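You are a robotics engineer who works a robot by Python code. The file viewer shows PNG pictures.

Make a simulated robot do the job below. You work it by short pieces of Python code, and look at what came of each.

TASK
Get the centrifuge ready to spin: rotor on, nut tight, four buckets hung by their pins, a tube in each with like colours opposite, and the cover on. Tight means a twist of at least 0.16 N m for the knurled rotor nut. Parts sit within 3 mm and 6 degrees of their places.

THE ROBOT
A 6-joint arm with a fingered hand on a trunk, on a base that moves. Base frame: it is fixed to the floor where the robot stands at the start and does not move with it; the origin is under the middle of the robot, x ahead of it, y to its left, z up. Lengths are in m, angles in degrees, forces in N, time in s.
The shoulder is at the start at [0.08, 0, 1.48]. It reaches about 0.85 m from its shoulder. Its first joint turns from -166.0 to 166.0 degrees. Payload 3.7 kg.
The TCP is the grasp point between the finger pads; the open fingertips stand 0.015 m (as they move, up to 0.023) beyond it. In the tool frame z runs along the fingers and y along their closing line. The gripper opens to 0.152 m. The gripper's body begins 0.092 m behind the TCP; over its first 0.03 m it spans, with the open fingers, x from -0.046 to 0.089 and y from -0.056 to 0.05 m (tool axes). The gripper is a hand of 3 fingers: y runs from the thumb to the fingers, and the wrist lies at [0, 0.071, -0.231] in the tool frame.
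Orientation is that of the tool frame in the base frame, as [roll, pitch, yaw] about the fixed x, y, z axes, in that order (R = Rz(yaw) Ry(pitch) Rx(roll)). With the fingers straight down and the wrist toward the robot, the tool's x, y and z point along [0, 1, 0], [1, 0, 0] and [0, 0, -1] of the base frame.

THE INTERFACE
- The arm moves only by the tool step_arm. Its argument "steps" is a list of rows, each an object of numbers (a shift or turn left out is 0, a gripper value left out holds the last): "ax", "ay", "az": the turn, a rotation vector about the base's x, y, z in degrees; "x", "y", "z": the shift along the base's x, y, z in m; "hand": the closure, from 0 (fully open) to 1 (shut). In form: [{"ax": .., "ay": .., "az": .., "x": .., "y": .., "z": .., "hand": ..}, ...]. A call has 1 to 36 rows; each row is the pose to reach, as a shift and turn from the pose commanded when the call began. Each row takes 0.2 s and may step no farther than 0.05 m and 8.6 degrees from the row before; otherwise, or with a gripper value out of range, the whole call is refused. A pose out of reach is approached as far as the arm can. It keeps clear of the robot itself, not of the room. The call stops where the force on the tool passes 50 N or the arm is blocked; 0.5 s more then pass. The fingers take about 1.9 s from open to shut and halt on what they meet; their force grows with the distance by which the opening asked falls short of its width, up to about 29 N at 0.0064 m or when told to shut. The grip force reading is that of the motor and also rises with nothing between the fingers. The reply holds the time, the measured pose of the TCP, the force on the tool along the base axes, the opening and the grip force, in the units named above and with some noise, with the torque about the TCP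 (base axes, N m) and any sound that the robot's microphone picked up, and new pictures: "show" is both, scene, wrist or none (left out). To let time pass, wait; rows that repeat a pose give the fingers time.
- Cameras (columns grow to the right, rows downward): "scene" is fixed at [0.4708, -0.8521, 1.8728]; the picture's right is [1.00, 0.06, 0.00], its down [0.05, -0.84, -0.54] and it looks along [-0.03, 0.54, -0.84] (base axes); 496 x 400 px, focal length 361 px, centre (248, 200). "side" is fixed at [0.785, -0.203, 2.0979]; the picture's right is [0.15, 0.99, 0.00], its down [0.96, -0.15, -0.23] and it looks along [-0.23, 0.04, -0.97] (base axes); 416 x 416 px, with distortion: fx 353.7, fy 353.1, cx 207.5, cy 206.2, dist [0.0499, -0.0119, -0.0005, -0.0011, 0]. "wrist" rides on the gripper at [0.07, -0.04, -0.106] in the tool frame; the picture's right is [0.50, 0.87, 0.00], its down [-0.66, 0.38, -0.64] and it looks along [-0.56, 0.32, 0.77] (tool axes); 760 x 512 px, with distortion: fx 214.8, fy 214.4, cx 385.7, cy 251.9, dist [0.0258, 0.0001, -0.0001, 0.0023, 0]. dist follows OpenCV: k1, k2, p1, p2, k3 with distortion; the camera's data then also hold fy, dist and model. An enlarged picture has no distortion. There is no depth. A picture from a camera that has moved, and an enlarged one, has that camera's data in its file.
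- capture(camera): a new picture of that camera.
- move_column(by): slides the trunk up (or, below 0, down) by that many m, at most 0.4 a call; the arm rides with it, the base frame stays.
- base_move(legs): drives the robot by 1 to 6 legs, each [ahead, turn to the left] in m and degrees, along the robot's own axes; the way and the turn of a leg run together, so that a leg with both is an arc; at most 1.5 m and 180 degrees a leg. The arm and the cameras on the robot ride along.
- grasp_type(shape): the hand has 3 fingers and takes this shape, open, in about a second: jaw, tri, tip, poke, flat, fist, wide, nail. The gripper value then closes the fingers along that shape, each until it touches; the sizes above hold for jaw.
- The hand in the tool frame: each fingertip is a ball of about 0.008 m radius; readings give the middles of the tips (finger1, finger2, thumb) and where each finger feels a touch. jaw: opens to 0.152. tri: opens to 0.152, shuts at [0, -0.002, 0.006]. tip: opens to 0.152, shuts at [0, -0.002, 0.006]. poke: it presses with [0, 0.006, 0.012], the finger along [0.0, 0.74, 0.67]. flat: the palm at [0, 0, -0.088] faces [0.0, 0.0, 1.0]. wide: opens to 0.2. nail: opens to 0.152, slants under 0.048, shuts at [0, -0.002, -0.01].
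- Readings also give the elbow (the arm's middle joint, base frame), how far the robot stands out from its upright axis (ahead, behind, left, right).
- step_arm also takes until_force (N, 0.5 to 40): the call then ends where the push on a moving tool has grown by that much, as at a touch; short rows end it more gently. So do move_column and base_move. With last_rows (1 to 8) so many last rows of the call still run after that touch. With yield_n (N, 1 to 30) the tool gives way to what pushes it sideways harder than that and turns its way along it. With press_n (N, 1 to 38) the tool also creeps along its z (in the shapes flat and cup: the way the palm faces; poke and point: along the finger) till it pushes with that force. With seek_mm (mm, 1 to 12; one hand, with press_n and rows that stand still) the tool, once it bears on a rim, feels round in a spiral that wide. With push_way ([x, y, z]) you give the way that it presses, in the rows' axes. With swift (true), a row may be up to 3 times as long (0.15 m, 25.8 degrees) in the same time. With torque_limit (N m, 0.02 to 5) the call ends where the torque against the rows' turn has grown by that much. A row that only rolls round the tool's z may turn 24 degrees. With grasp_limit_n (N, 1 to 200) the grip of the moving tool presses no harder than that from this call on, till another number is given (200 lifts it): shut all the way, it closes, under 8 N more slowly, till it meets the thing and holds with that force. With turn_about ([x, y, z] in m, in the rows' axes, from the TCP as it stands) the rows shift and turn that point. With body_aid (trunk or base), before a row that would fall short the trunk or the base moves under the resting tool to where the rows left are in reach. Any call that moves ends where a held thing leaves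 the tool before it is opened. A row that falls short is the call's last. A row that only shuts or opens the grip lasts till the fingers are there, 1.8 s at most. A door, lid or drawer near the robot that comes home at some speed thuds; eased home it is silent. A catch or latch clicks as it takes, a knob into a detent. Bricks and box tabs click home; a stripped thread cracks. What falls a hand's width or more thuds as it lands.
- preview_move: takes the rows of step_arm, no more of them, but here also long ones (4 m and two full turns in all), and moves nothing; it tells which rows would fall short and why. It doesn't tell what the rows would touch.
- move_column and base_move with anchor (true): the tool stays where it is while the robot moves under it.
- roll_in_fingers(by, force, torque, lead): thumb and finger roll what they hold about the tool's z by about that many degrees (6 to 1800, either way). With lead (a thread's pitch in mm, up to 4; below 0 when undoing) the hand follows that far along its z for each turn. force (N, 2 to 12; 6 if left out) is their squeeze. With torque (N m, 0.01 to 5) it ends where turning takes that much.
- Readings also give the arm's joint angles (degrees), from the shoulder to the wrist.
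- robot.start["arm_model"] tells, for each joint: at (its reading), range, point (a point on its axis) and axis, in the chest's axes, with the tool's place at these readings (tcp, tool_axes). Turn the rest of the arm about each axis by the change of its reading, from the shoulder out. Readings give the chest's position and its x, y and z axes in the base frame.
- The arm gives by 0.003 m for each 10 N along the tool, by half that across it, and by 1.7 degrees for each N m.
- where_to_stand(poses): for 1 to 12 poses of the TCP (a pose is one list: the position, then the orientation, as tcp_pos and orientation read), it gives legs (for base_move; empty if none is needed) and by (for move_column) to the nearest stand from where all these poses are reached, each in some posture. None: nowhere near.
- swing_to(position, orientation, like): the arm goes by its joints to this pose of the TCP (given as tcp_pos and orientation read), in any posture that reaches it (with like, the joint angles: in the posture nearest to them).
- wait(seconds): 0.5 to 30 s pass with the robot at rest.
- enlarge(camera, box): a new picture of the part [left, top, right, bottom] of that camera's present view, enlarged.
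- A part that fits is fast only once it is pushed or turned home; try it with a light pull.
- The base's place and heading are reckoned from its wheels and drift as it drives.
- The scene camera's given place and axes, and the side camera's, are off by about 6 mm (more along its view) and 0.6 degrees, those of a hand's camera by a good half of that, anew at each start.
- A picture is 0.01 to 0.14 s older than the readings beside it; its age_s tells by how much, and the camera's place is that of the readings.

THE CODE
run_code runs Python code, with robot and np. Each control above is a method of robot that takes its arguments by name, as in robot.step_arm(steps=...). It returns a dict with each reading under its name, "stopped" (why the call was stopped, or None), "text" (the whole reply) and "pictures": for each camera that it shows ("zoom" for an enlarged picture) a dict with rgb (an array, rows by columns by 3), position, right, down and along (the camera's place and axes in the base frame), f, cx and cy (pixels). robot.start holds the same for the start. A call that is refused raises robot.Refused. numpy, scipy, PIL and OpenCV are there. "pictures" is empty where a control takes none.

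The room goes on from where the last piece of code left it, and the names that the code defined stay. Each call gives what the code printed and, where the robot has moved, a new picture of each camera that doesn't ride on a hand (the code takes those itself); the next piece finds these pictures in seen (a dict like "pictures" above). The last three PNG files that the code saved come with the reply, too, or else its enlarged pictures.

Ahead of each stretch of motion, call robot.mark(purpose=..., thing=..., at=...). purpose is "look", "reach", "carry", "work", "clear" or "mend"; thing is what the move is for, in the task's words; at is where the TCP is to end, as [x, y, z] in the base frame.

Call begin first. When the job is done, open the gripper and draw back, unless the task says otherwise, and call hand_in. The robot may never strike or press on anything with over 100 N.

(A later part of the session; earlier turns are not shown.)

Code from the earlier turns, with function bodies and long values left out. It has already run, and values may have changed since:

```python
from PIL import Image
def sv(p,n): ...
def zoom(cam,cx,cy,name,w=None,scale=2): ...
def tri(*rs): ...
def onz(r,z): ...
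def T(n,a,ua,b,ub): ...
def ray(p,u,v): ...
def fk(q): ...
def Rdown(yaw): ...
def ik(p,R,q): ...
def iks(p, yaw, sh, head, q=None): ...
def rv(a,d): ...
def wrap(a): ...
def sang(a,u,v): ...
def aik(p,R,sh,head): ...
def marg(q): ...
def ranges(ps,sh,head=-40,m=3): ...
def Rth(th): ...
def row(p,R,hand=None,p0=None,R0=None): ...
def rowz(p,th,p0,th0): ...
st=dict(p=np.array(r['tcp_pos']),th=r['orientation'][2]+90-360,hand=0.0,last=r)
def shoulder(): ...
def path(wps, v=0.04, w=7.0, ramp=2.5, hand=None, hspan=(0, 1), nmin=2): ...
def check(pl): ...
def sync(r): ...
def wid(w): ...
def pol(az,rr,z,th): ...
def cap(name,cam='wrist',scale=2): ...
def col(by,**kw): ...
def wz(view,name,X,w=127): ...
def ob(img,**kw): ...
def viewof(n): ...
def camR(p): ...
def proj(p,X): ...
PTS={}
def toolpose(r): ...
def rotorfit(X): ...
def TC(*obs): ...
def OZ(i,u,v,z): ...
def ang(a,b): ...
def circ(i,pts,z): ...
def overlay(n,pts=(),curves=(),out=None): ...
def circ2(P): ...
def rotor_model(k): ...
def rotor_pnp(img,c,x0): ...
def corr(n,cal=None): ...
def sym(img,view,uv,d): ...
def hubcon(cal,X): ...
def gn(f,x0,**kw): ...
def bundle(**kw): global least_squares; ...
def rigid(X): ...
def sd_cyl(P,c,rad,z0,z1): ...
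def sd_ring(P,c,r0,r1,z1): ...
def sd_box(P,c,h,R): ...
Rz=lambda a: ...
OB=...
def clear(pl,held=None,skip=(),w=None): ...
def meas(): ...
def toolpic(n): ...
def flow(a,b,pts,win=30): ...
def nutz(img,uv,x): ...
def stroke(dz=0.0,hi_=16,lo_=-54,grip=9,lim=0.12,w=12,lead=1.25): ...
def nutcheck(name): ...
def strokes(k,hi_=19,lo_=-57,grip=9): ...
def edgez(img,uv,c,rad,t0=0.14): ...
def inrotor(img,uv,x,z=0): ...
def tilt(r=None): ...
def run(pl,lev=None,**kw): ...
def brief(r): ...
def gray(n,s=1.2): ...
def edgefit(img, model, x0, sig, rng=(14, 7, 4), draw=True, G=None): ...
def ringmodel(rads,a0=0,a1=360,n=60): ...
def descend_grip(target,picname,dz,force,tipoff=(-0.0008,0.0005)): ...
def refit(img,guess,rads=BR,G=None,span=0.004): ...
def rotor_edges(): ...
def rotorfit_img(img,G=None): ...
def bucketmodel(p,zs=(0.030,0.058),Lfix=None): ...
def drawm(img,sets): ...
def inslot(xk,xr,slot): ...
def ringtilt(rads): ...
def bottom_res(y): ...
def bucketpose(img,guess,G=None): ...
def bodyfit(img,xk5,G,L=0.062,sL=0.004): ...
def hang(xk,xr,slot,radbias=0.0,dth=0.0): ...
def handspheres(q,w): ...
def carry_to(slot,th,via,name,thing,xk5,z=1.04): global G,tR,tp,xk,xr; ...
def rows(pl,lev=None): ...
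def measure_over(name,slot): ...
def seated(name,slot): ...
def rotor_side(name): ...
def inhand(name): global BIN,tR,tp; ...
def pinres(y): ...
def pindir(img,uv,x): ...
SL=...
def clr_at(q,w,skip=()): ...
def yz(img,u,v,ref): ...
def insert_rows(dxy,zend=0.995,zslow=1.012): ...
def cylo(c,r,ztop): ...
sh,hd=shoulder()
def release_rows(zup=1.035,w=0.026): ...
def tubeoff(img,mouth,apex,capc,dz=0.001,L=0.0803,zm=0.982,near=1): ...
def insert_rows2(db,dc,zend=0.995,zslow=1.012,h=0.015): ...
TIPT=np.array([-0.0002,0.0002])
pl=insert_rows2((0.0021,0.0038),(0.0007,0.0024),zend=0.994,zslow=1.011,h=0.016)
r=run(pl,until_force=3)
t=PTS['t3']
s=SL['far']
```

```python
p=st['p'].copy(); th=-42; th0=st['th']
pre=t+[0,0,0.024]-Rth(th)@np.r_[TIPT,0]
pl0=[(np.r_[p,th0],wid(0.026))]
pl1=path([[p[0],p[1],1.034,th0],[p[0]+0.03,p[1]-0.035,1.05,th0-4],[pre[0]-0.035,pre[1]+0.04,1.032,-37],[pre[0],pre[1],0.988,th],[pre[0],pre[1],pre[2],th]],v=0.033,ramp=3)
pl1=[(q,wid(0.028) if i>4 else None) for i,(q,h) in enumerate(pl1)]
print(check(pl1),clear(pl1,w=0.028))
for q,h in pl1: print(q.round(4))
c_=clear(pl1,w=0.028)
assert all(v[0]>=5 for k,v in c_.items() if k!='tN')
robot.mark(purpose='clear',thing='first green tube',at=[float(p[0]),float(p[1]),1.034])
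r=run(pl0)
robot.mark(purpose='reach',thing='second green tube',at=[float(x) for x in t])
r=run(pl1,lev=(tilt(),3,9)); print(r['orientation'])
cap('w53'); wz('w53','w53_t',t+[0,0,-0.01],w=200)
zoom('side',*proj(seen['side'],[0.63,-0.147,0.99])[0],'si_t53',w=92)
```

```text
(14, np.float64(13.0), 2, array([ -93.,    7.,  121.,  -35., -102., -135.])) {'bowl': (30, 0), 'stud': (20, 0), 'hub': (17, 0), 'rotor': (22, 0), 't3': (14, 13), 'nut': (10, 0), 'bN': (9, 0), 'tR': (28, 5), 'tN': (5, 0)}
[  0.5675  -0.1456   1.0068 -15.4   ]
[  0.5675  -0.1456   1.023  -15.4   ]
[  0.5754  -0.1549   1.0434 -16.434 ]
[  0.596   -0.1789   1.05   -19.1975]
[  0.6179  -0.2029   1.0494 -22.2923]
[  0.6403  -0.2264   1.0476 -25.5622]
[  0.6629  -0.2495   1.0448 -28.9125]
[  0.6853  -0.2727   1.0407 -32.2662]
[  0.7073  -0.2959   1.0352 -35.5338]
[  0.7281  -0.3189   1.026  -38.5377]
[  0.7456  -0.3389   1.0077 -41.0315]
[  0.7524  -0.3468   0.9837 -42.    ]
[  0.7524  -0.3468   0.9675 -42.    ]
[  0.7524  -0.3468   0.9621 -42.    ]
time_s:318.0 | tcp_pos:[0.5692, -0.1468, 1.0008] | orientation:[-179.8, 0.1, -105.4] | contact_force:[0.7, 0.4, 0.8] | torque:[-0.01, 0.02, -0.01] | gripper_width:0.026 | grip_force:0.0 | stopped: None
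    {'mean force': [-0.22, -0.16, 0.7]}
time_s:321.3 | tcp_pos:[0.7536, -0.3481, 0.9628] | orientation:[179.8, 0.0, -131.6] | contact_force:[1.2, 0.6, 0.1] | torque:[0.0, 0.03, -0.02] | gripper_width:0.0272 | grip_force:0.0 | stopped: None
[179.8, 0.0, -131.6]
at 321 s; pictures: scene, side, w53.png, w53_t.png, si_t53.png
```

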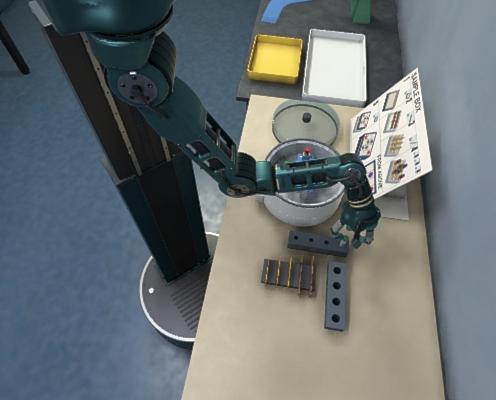

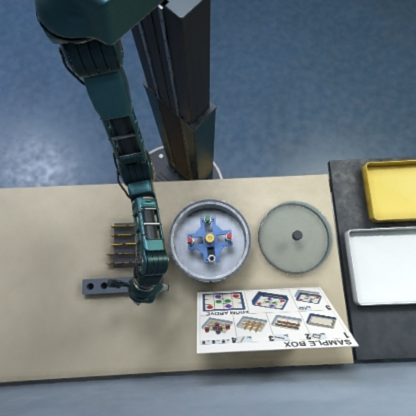

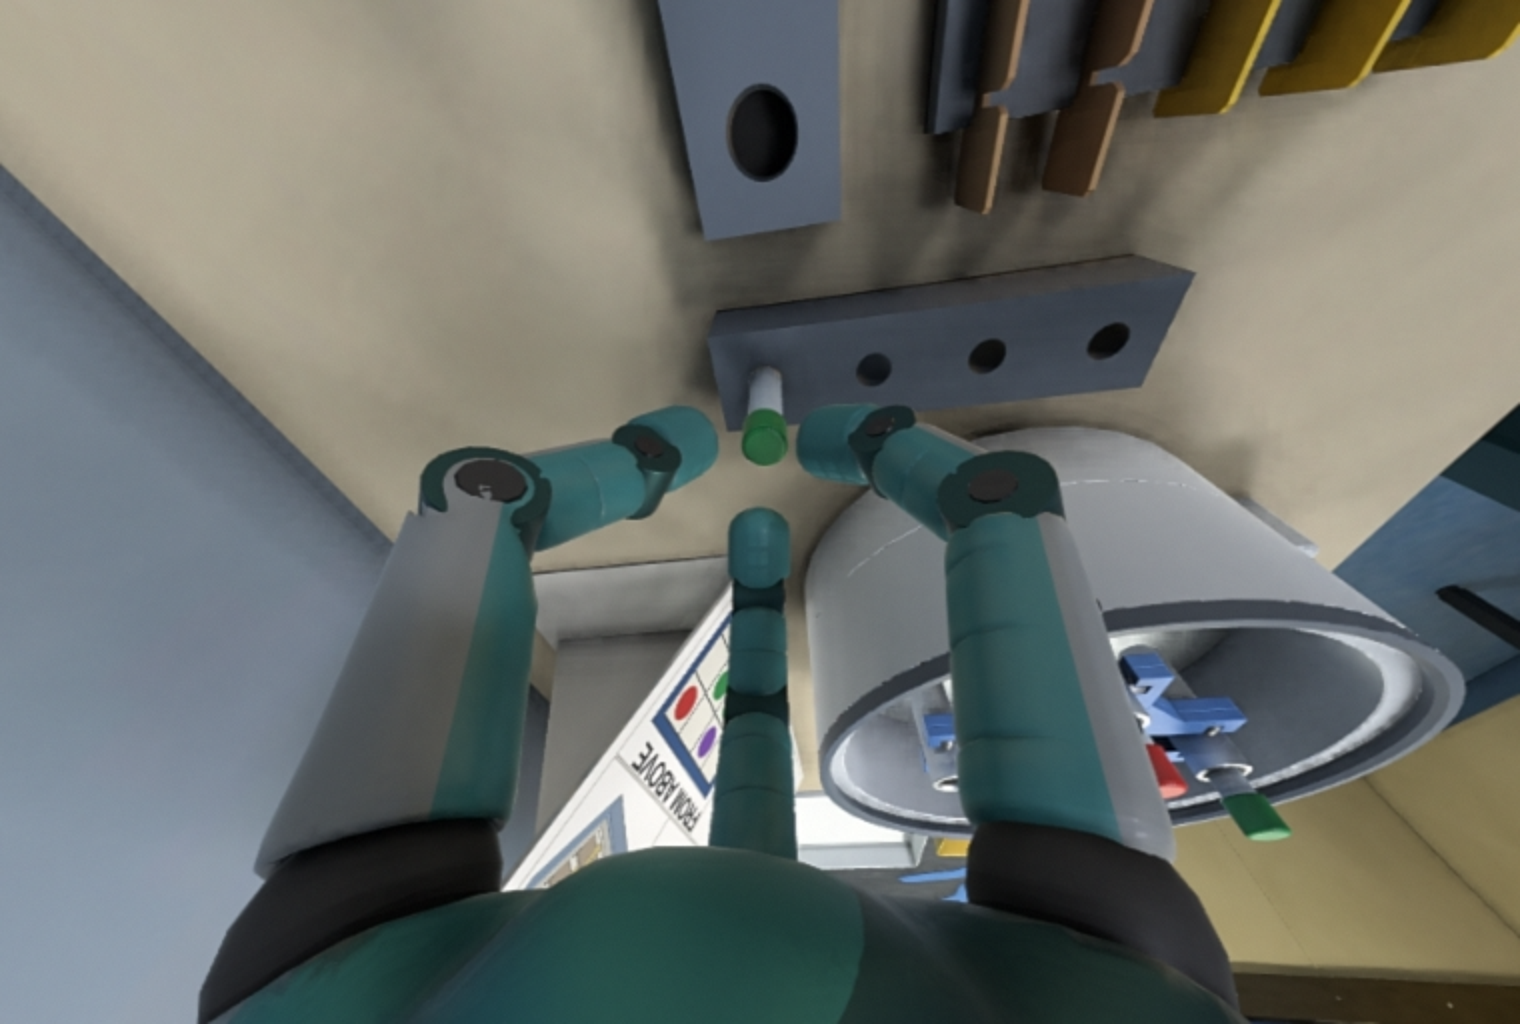

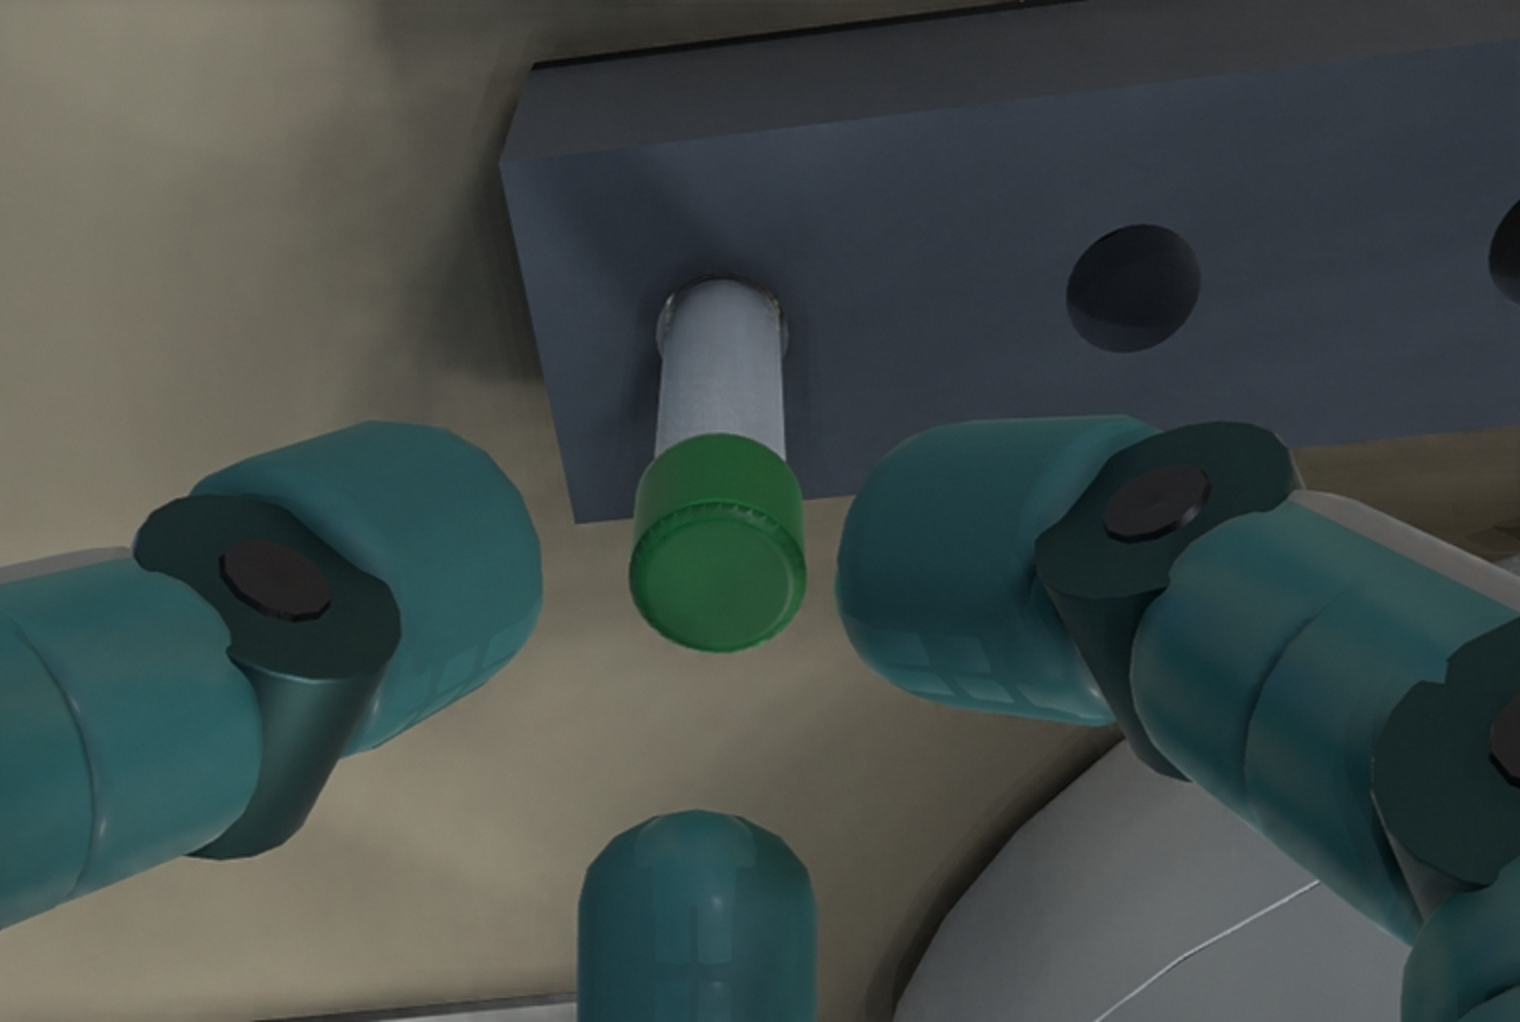

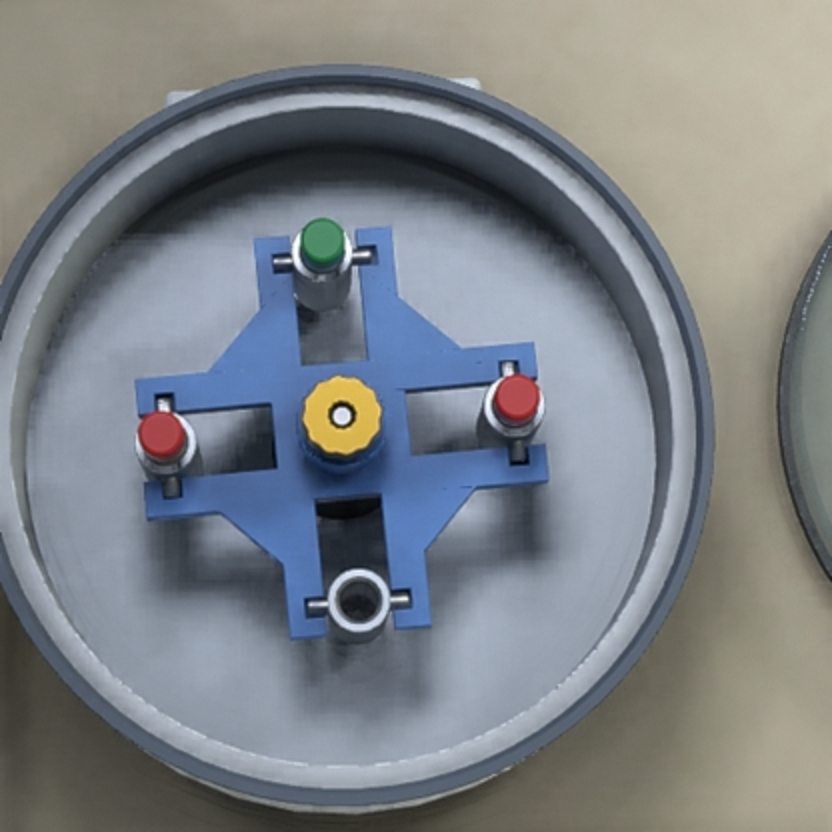

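```python
tp,tR=toolpic('w53_t'); print(tp,st['p'],meas())
for z in (0.937,0.938,0.939):
    c=OZ('w53_t',718,577,z); print(c, tR.T@(c-tp), np.linalg.norm(OZ('w53_t',629,575,z)-OZ('w53_t',806,577,z)))
print(OZ('w53_t',1133,288,0.8866),OZ('w53_t',722,333,0.8866),PTS['t2'],PTS['t3'])
print(OZ('si_t53',358,601,0.982),OZ('si_t53',343,414,1.004))
```

```text
[ 0.7546 -0.3483  0.9629] [ 0.7524 -0.3468  0.9621] [ 0.7536 -0.3481  0.9628]
[ 0.7533 -0.3465  0.937 ] [-0.0005  0.0022  0.0259] 0.015958568502804322
[ 0.7531 -0.3471  0.938 ] [0.     0.0019 0.0249] 0.01583237710164243
[ 0.753  -0.3477  0.939 ] [0.0006 0.0016 0.0239] 0.015706185700480414
[ 0.7072 -0.3431  0.8866] [ 0.7532 -0.3471  0.8866] [ 0.7067 -0.3429  0.9382] [ 0.7524 -0.3466  0.9381]
[ 0.6927 -0.1486  0.982 ] [ 0.63   -0.1464  1.004 ]
at 321 s; pictures: none, as the robot has not moved
```

```python
c=OZ('w53_t',718,577,0.938)
r=descend_grip(c,'w53_t',-0.0015,7.5,tipoff=(-0.0002,0.0002))
cap('w54'); wz('w54','w54_t',c+[0,0,-0.01],w=200)
OB.pop('t3',None)
p=st['p'].copy(); th=-28; s=np.array([0.6927,-0.1488])
e=np.r_[s,1.077]-Rth(th)@np.array([0.0002,0.0005,0])+[-0.0008,-0.0015,0]
pl=path([[p[0],p[1],0.985,-42],[p[0]-0.004,p[1]+0.012,1.05,-40],[0.728,-0.265,1.078,-35],[e[0],e[1],1.077,th]],v=0.028,ramp=3)
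print(check(pl),clear(pl,held=(0.08,0.0065),w=0.014))
for q,h in pl: print(q.round(4),round(marg(aik(q[:3],Rth(q[3]),sh,hd)),1))
```

```text
shift [-0.0015  0.001  -0.0264]
{'t3': (4, 3)}
time_s:323.5 | tcp_pos:[0.7525, -0.3457, 0.9358] | orientation:[179.8, 0.0, -131.6] | contact_force:[-0.7, 0.4, 0.7] | torque:[-0.03, 0.01, -0.05] | gripper_width:0.011 | grip_force:7.8 | stopped: None
    {'mean force': [-0.3, 0.18, 0.1], 'touch': [[0.0081, 0.0055, 0.0068], [-0.006, 0.0037, 0.006], [-0.0001, -0.0077, 0.0058]]}
[[0.0133, 0.0078, 0.0059], [-0.0118, 0.007, 0.0057], [-0.0004, -0.0131, 0.005]] [0.001  0.001  0.0141]
(15, np.float64(13.9), 14, array([ -83.,   25.,  100.,  -35., -101., -133.])) {'bowl': (18, 10), 'rotor': (29, 14), 'trackk': (-22, 0), 'bF': (14, 14)}
[  0.7509  -0.3459   0.9401 -42.    ] 43.3
[  0.7509  -0.3459   0.9532 -42.    ] 41.2
[  0.7509  -0.3459   0.9751 -42.    ] 37.2
[  0.7506  -0.345    1.0013 -41.8408] 32.6
[  0.7493  -0.3412   1.0272 -41.1355] 28.1
[  0.7466  -0.3328   1.0517 -39.8631] 23.8
[  0.7409  -0.312    1.0663 -38.1634] 20.6
[  0.7344  -0.2881   1.0747 -36.5277] 18.2
[  0.7274  -0.2631   1.078  -34.8713] 16.8
[  0.72    -0.2379   1.078  -33.2217] 16.0
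[  0.7124  -0.2128   1.0779 -31.6393] 15.3
[  0.7046  -0.1878   1.0777 -30.1279] 14.6
[  0.6979  -0.167    1.0774 -28.9247] 14.2
[  0.6938  -0.1545   1.0771 -28.228 ] 14.0
[  0.6924  -0.1504   1.077  -28.    ] 13.9
at 324 s; pictures: scene, side, w54.png, w54_t.png
```

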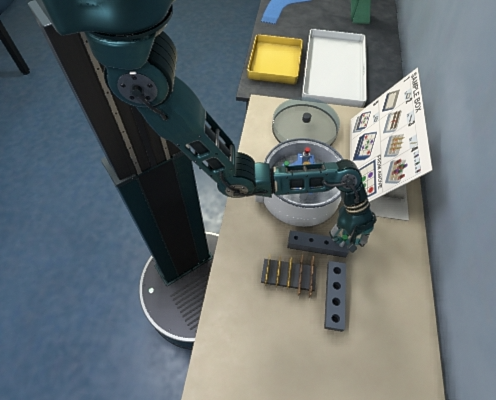

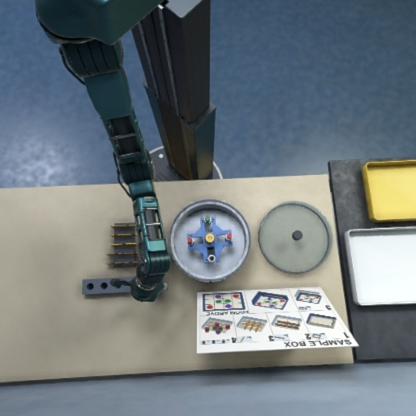

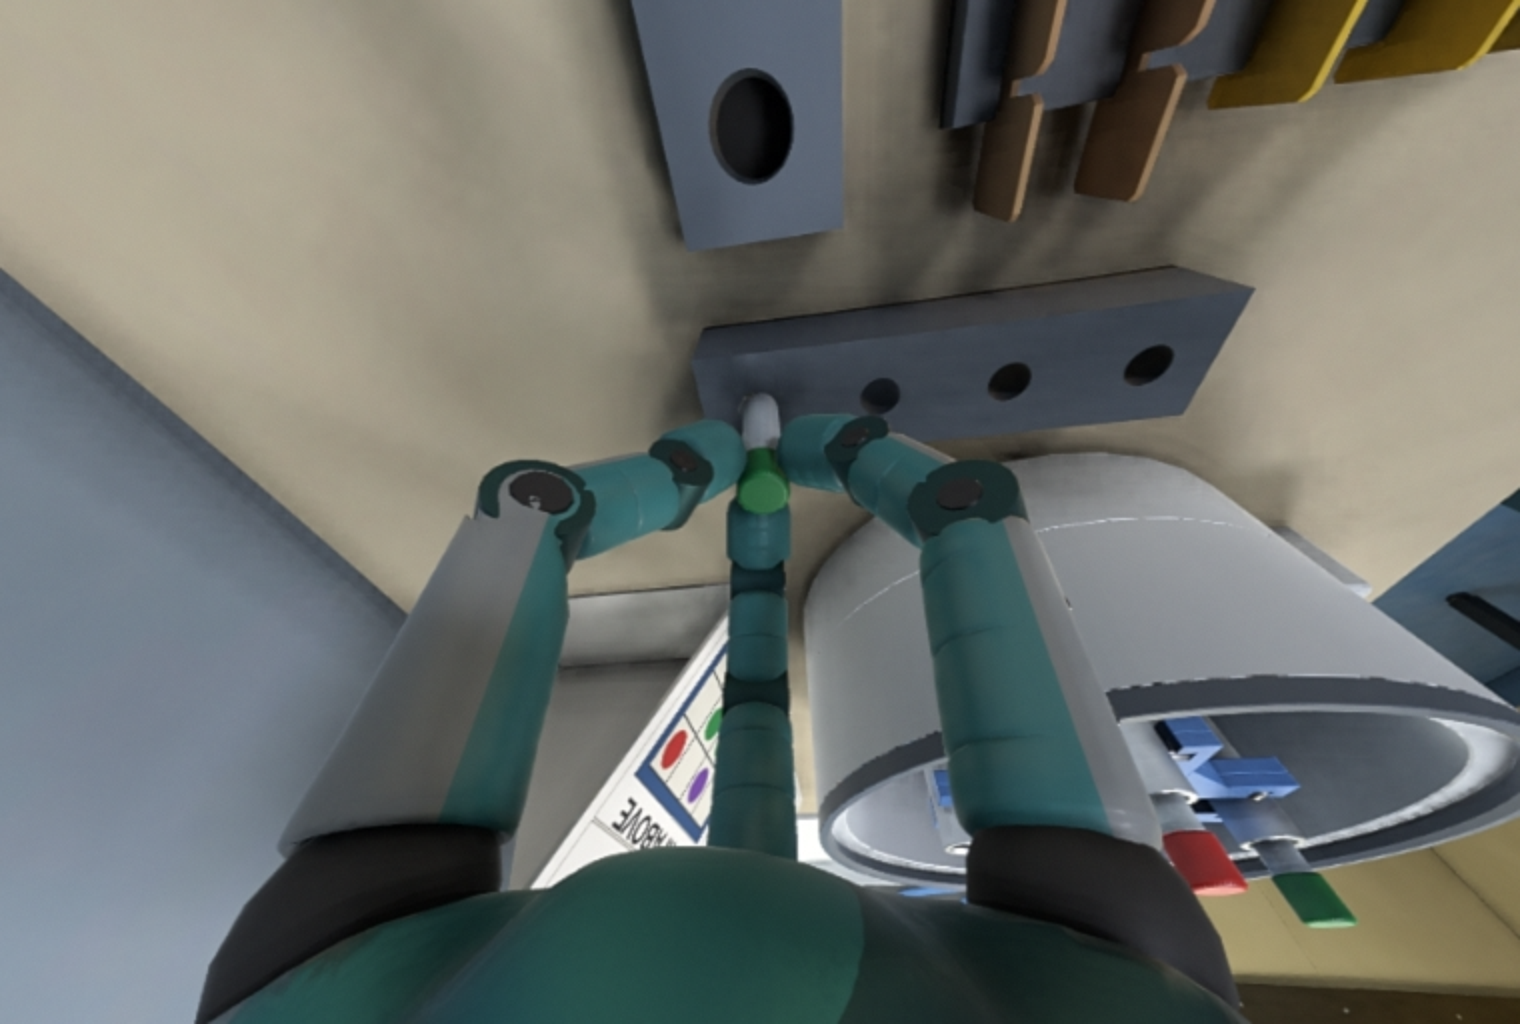

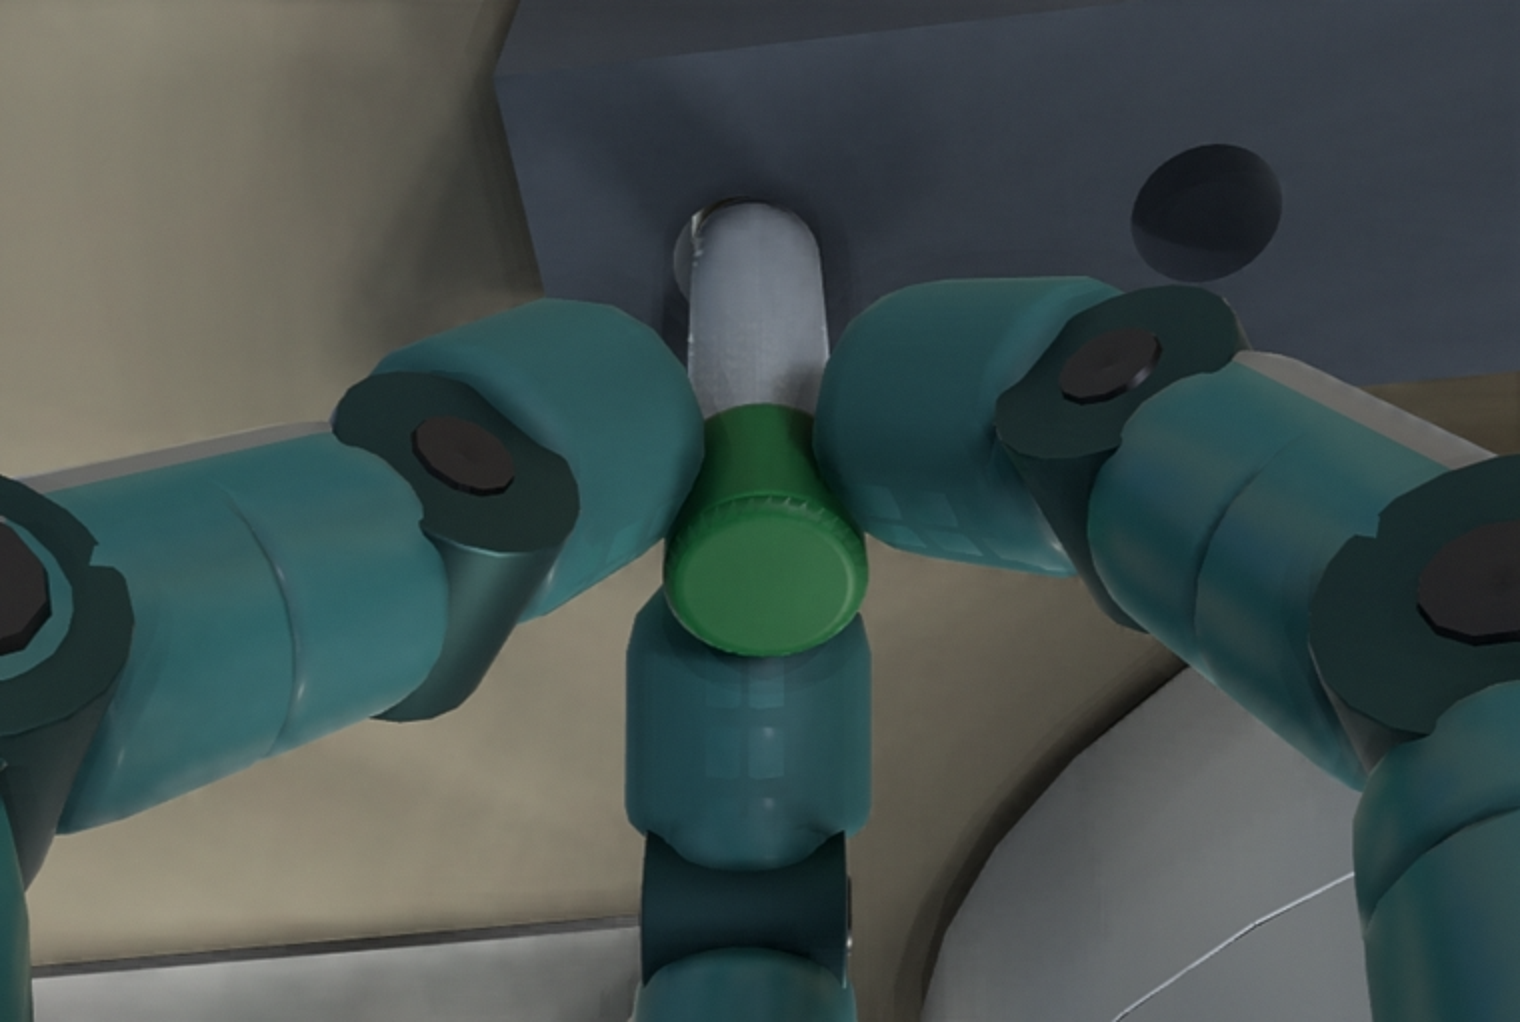

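```python
ct=OZ('w54_t',766,580,0.938); hl=OZ('w54_t',745,262,0.8866); print(ct,hl,ct-hl)
lean=(ct-hl)[:2]/0.08   # the tube is against the hole's side, pivoting about its foot
lean=np.clip(lean,-0.035,0.035); print(lean)
e=np.r_[s,1.077]-Rth(th)@np.array([0.001,0.001,0])+[-0.0008,-0.0012,0]
pl=path([[p[0]+lean[0]*0.035,p[1]+lean[1]*0.035,0.985,-42],[p[0]-0.005,p[1]+0.012,1.05,-40],[0.728,-0.265,1.078,-35],[e[0],e[1],1.077,th]],v=0.028,ramp=3)
print(check(pl),clear(pl,held=(0.08,0.0065),w=0.014))
robot.mark(purpose='carry',thing='second green tube',at=[float(e[0]),float(e[1]),1.002])
r=run(pl,grasp_limit_n=10); print(r['fingertips'],circ2(r['fingertips']))
cap('w55'); wz('w55','w55_t',np.r_[s,1.02],w=220)
zoom('scene',*proj(seen['scene'],np.r_[s,1.02])[0],'sc_t55')
```

```text
[ 0.7491 -0.3493  0.938 ] [ 0.7519 -0.3498  0.8866] [-0.0027  0.0005  0.0514]
[-0.0343  0.0064]
(15, np.float64(14.0), 14, array([ -83.,   26.,  100.,  -35., -101., -133.])) {'bowl': (18, 10), 'rotor': (29, 14), 'trackk': (-22, 0), 'bF': (14, 14)}
time_s:327.3 | tcp_pos:[0.6924, -0.151, 1.0796] | orientation:[180.0, -0.1, -117.8] | contact_force:[0.5, 0.5, 0.3] | torque:[0.0, 0.01, 0.01] | gripper_width:0.0119 | grip_force:9.9 | stopped: None
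    {'touch': [[0.0086, 0.0058, 0.005], [-0.0059, 0.0037, 0.0062], [0.0, -0.0059, 0.0062]]}
[[0.0128, 0.0085, 0.0045], [-0.0105, 0.0067, 0.0067], [-0.0002, -0.0123, 0.0059]] [0.0017 0.001  0.0134]
at 327 s; pictures: scene, side, w55.png, w55_t.png, sc_t55.png
```

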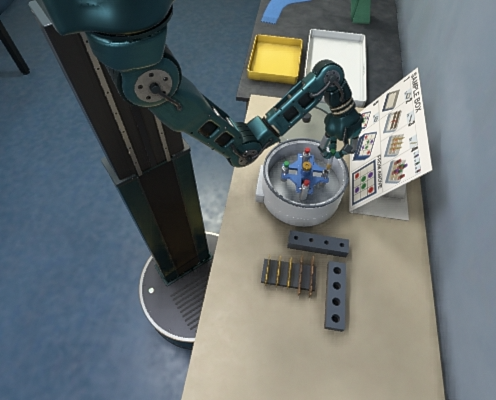

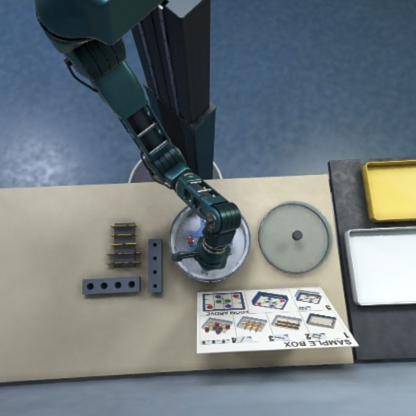

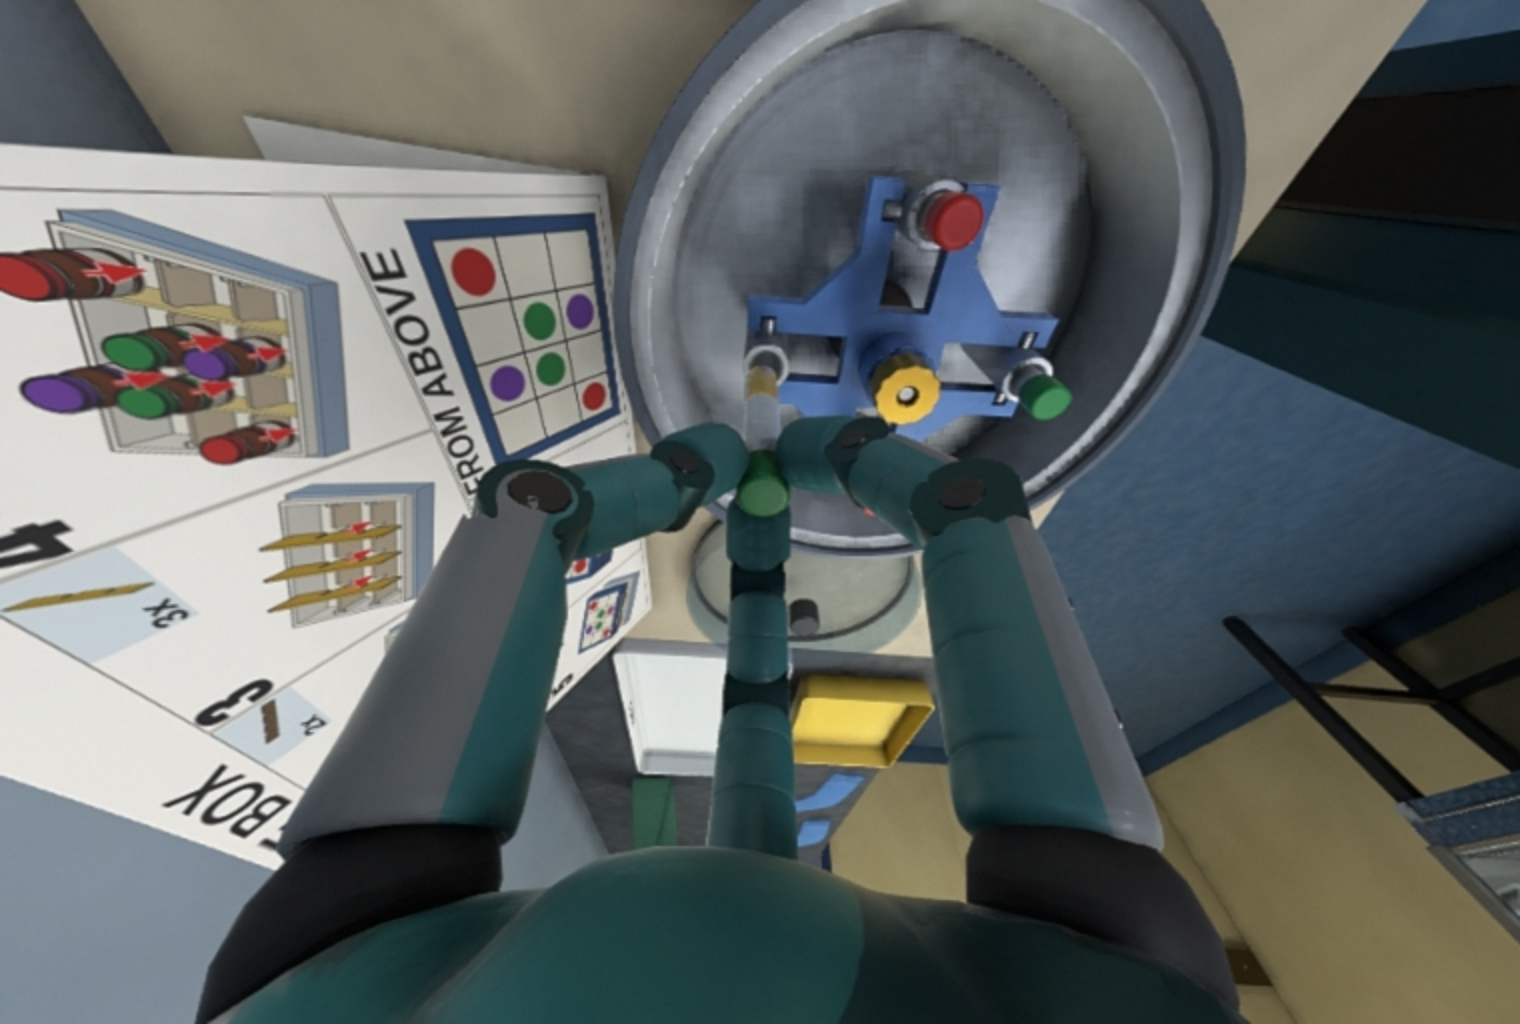

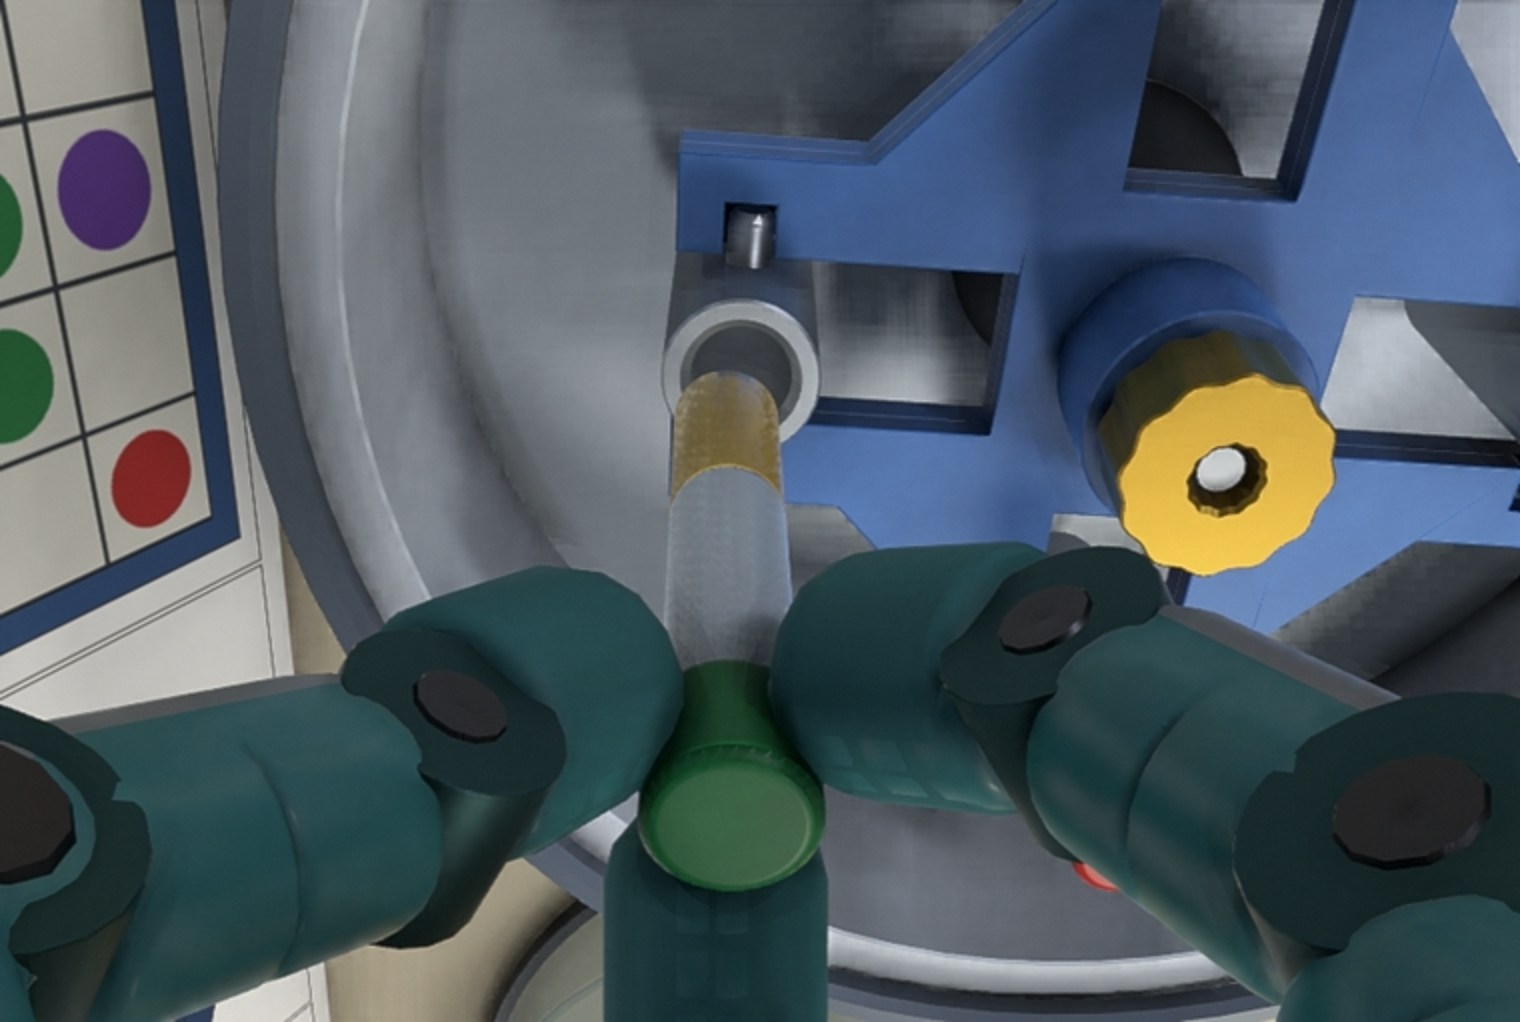

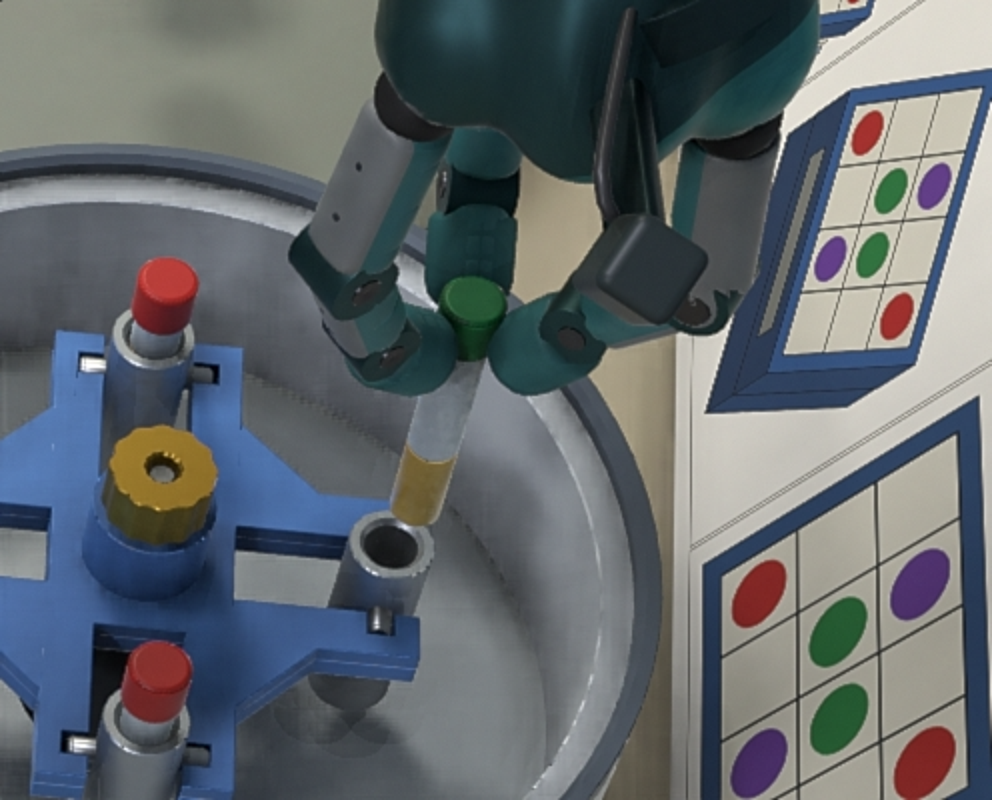

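```python
print(tubeoff('w55_t',(742,373),(727,371),(731,819),dz=0.002))
print(tubeoff('sc_t55',(391,544),(410,525),(472,300),dz=0.002))
print(toolpic('w55_t')[0],meas(),st['p'])
im=Image.open('sc_t55.png').crop((300,430,520,650)).resize((880,880),Image.BICUBIC); im.save('tmp2.png')
```

```text
(array([ 0.6924, -0.1508,  0.982 ]), 'bottom-mouth', array([ 2. , -0.7]), 'cap-mouth', array([ 0.1, -0.5]), 'h', np.float64(0.0174))
(array([ 0.6921, -0.1489,  0.982 ]), 'bottom-mouth', array([ 2.6, -2.1]), 'cap-mouth', array([-0.2, -1.9]), 'h', 0.0193)
[ 0.6941 -0.1523  1.0777] [ 0.6924 -0.151   1.0796] [ 0.6933 -0.1496  1.077 ]
at 327 s; pictures: tmp2.png
```

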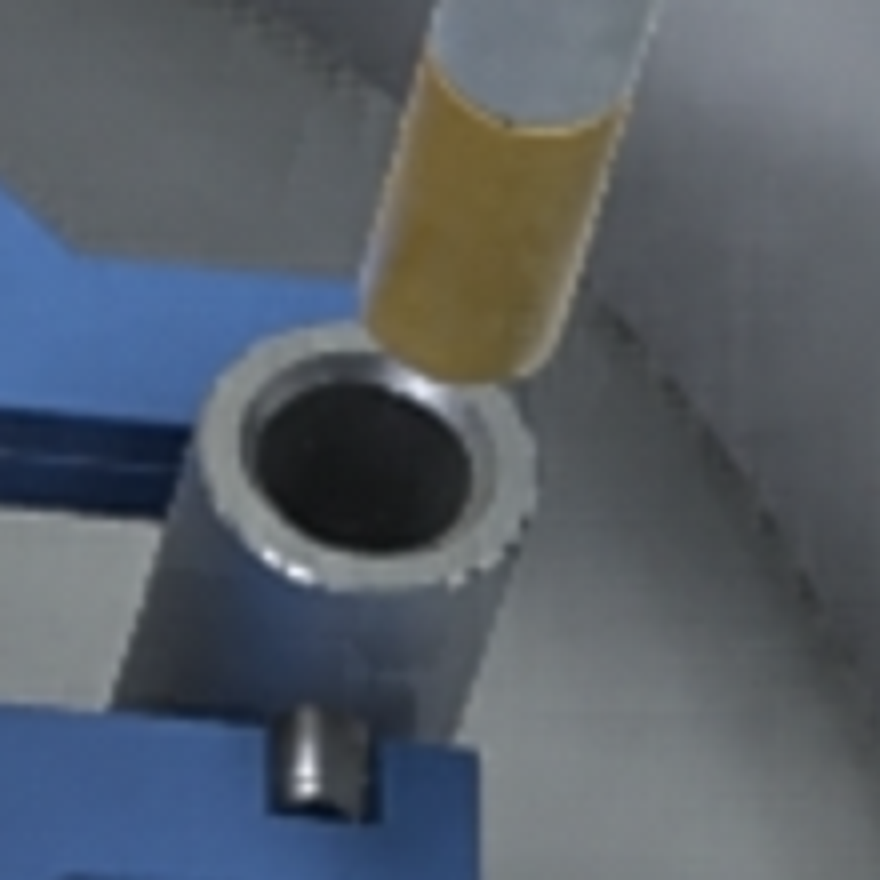

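```python
pl=insert_rows2((0.0021,-0.0006),(0.0001,-0.0005),zend=0.993,zslow=1.010,h=0.017); print(len(pl),check(pl),clear(pl,w=0.015))
r=run(pl,until_force=3); print(r['fingertips'])
cap('w56'); wz('w56','w56_t',np.r_[s,0.99],w=220)
zoom('scene',*proj(seen['scene'],np.r_[s,0.99])[0],'sc_t56')
```

```text
25 (25, np.float64(14.3), 0, array([ -84.,   25.,   99.,  -35., -101., -133.])) {'bowl': (24, 24), 'stud': (25, 24), 'hub': (19, 24), 'rotor': (11, 24), 'nut': (14, 24), 'bF': (-3, 24)}
time_s:332.6 | tcp_pos:[0.6936, -0.1504, 1.0001] | orientation:[180.0, -0.1, -117.8] | contact_force:[-0.8, 0.3, 1.8] | torque:[-0.03, 0.01, 0.03] | gripper_width:0.012 | grip_force:10.0 | stopped: stopped in row 24: the force on the tool changed by as much as was asked; the commanded pose now lies on the row's line, as far along as the tool got
    {'touch': [[0.0076, 0.006, 0.0053], [-0.0058, 0.0035, 0.0062], [-0.0005, -0.0065, 0.0055]]}
[[0.0128, 0.0085, 0.0045], [-0.0105, 0.0067, 0.0067], [-0.0002, -0.0123, 0.0059]]
at 333 s; pictures: scene, side, w56.png, w56_t.png, sc_t56.png
```

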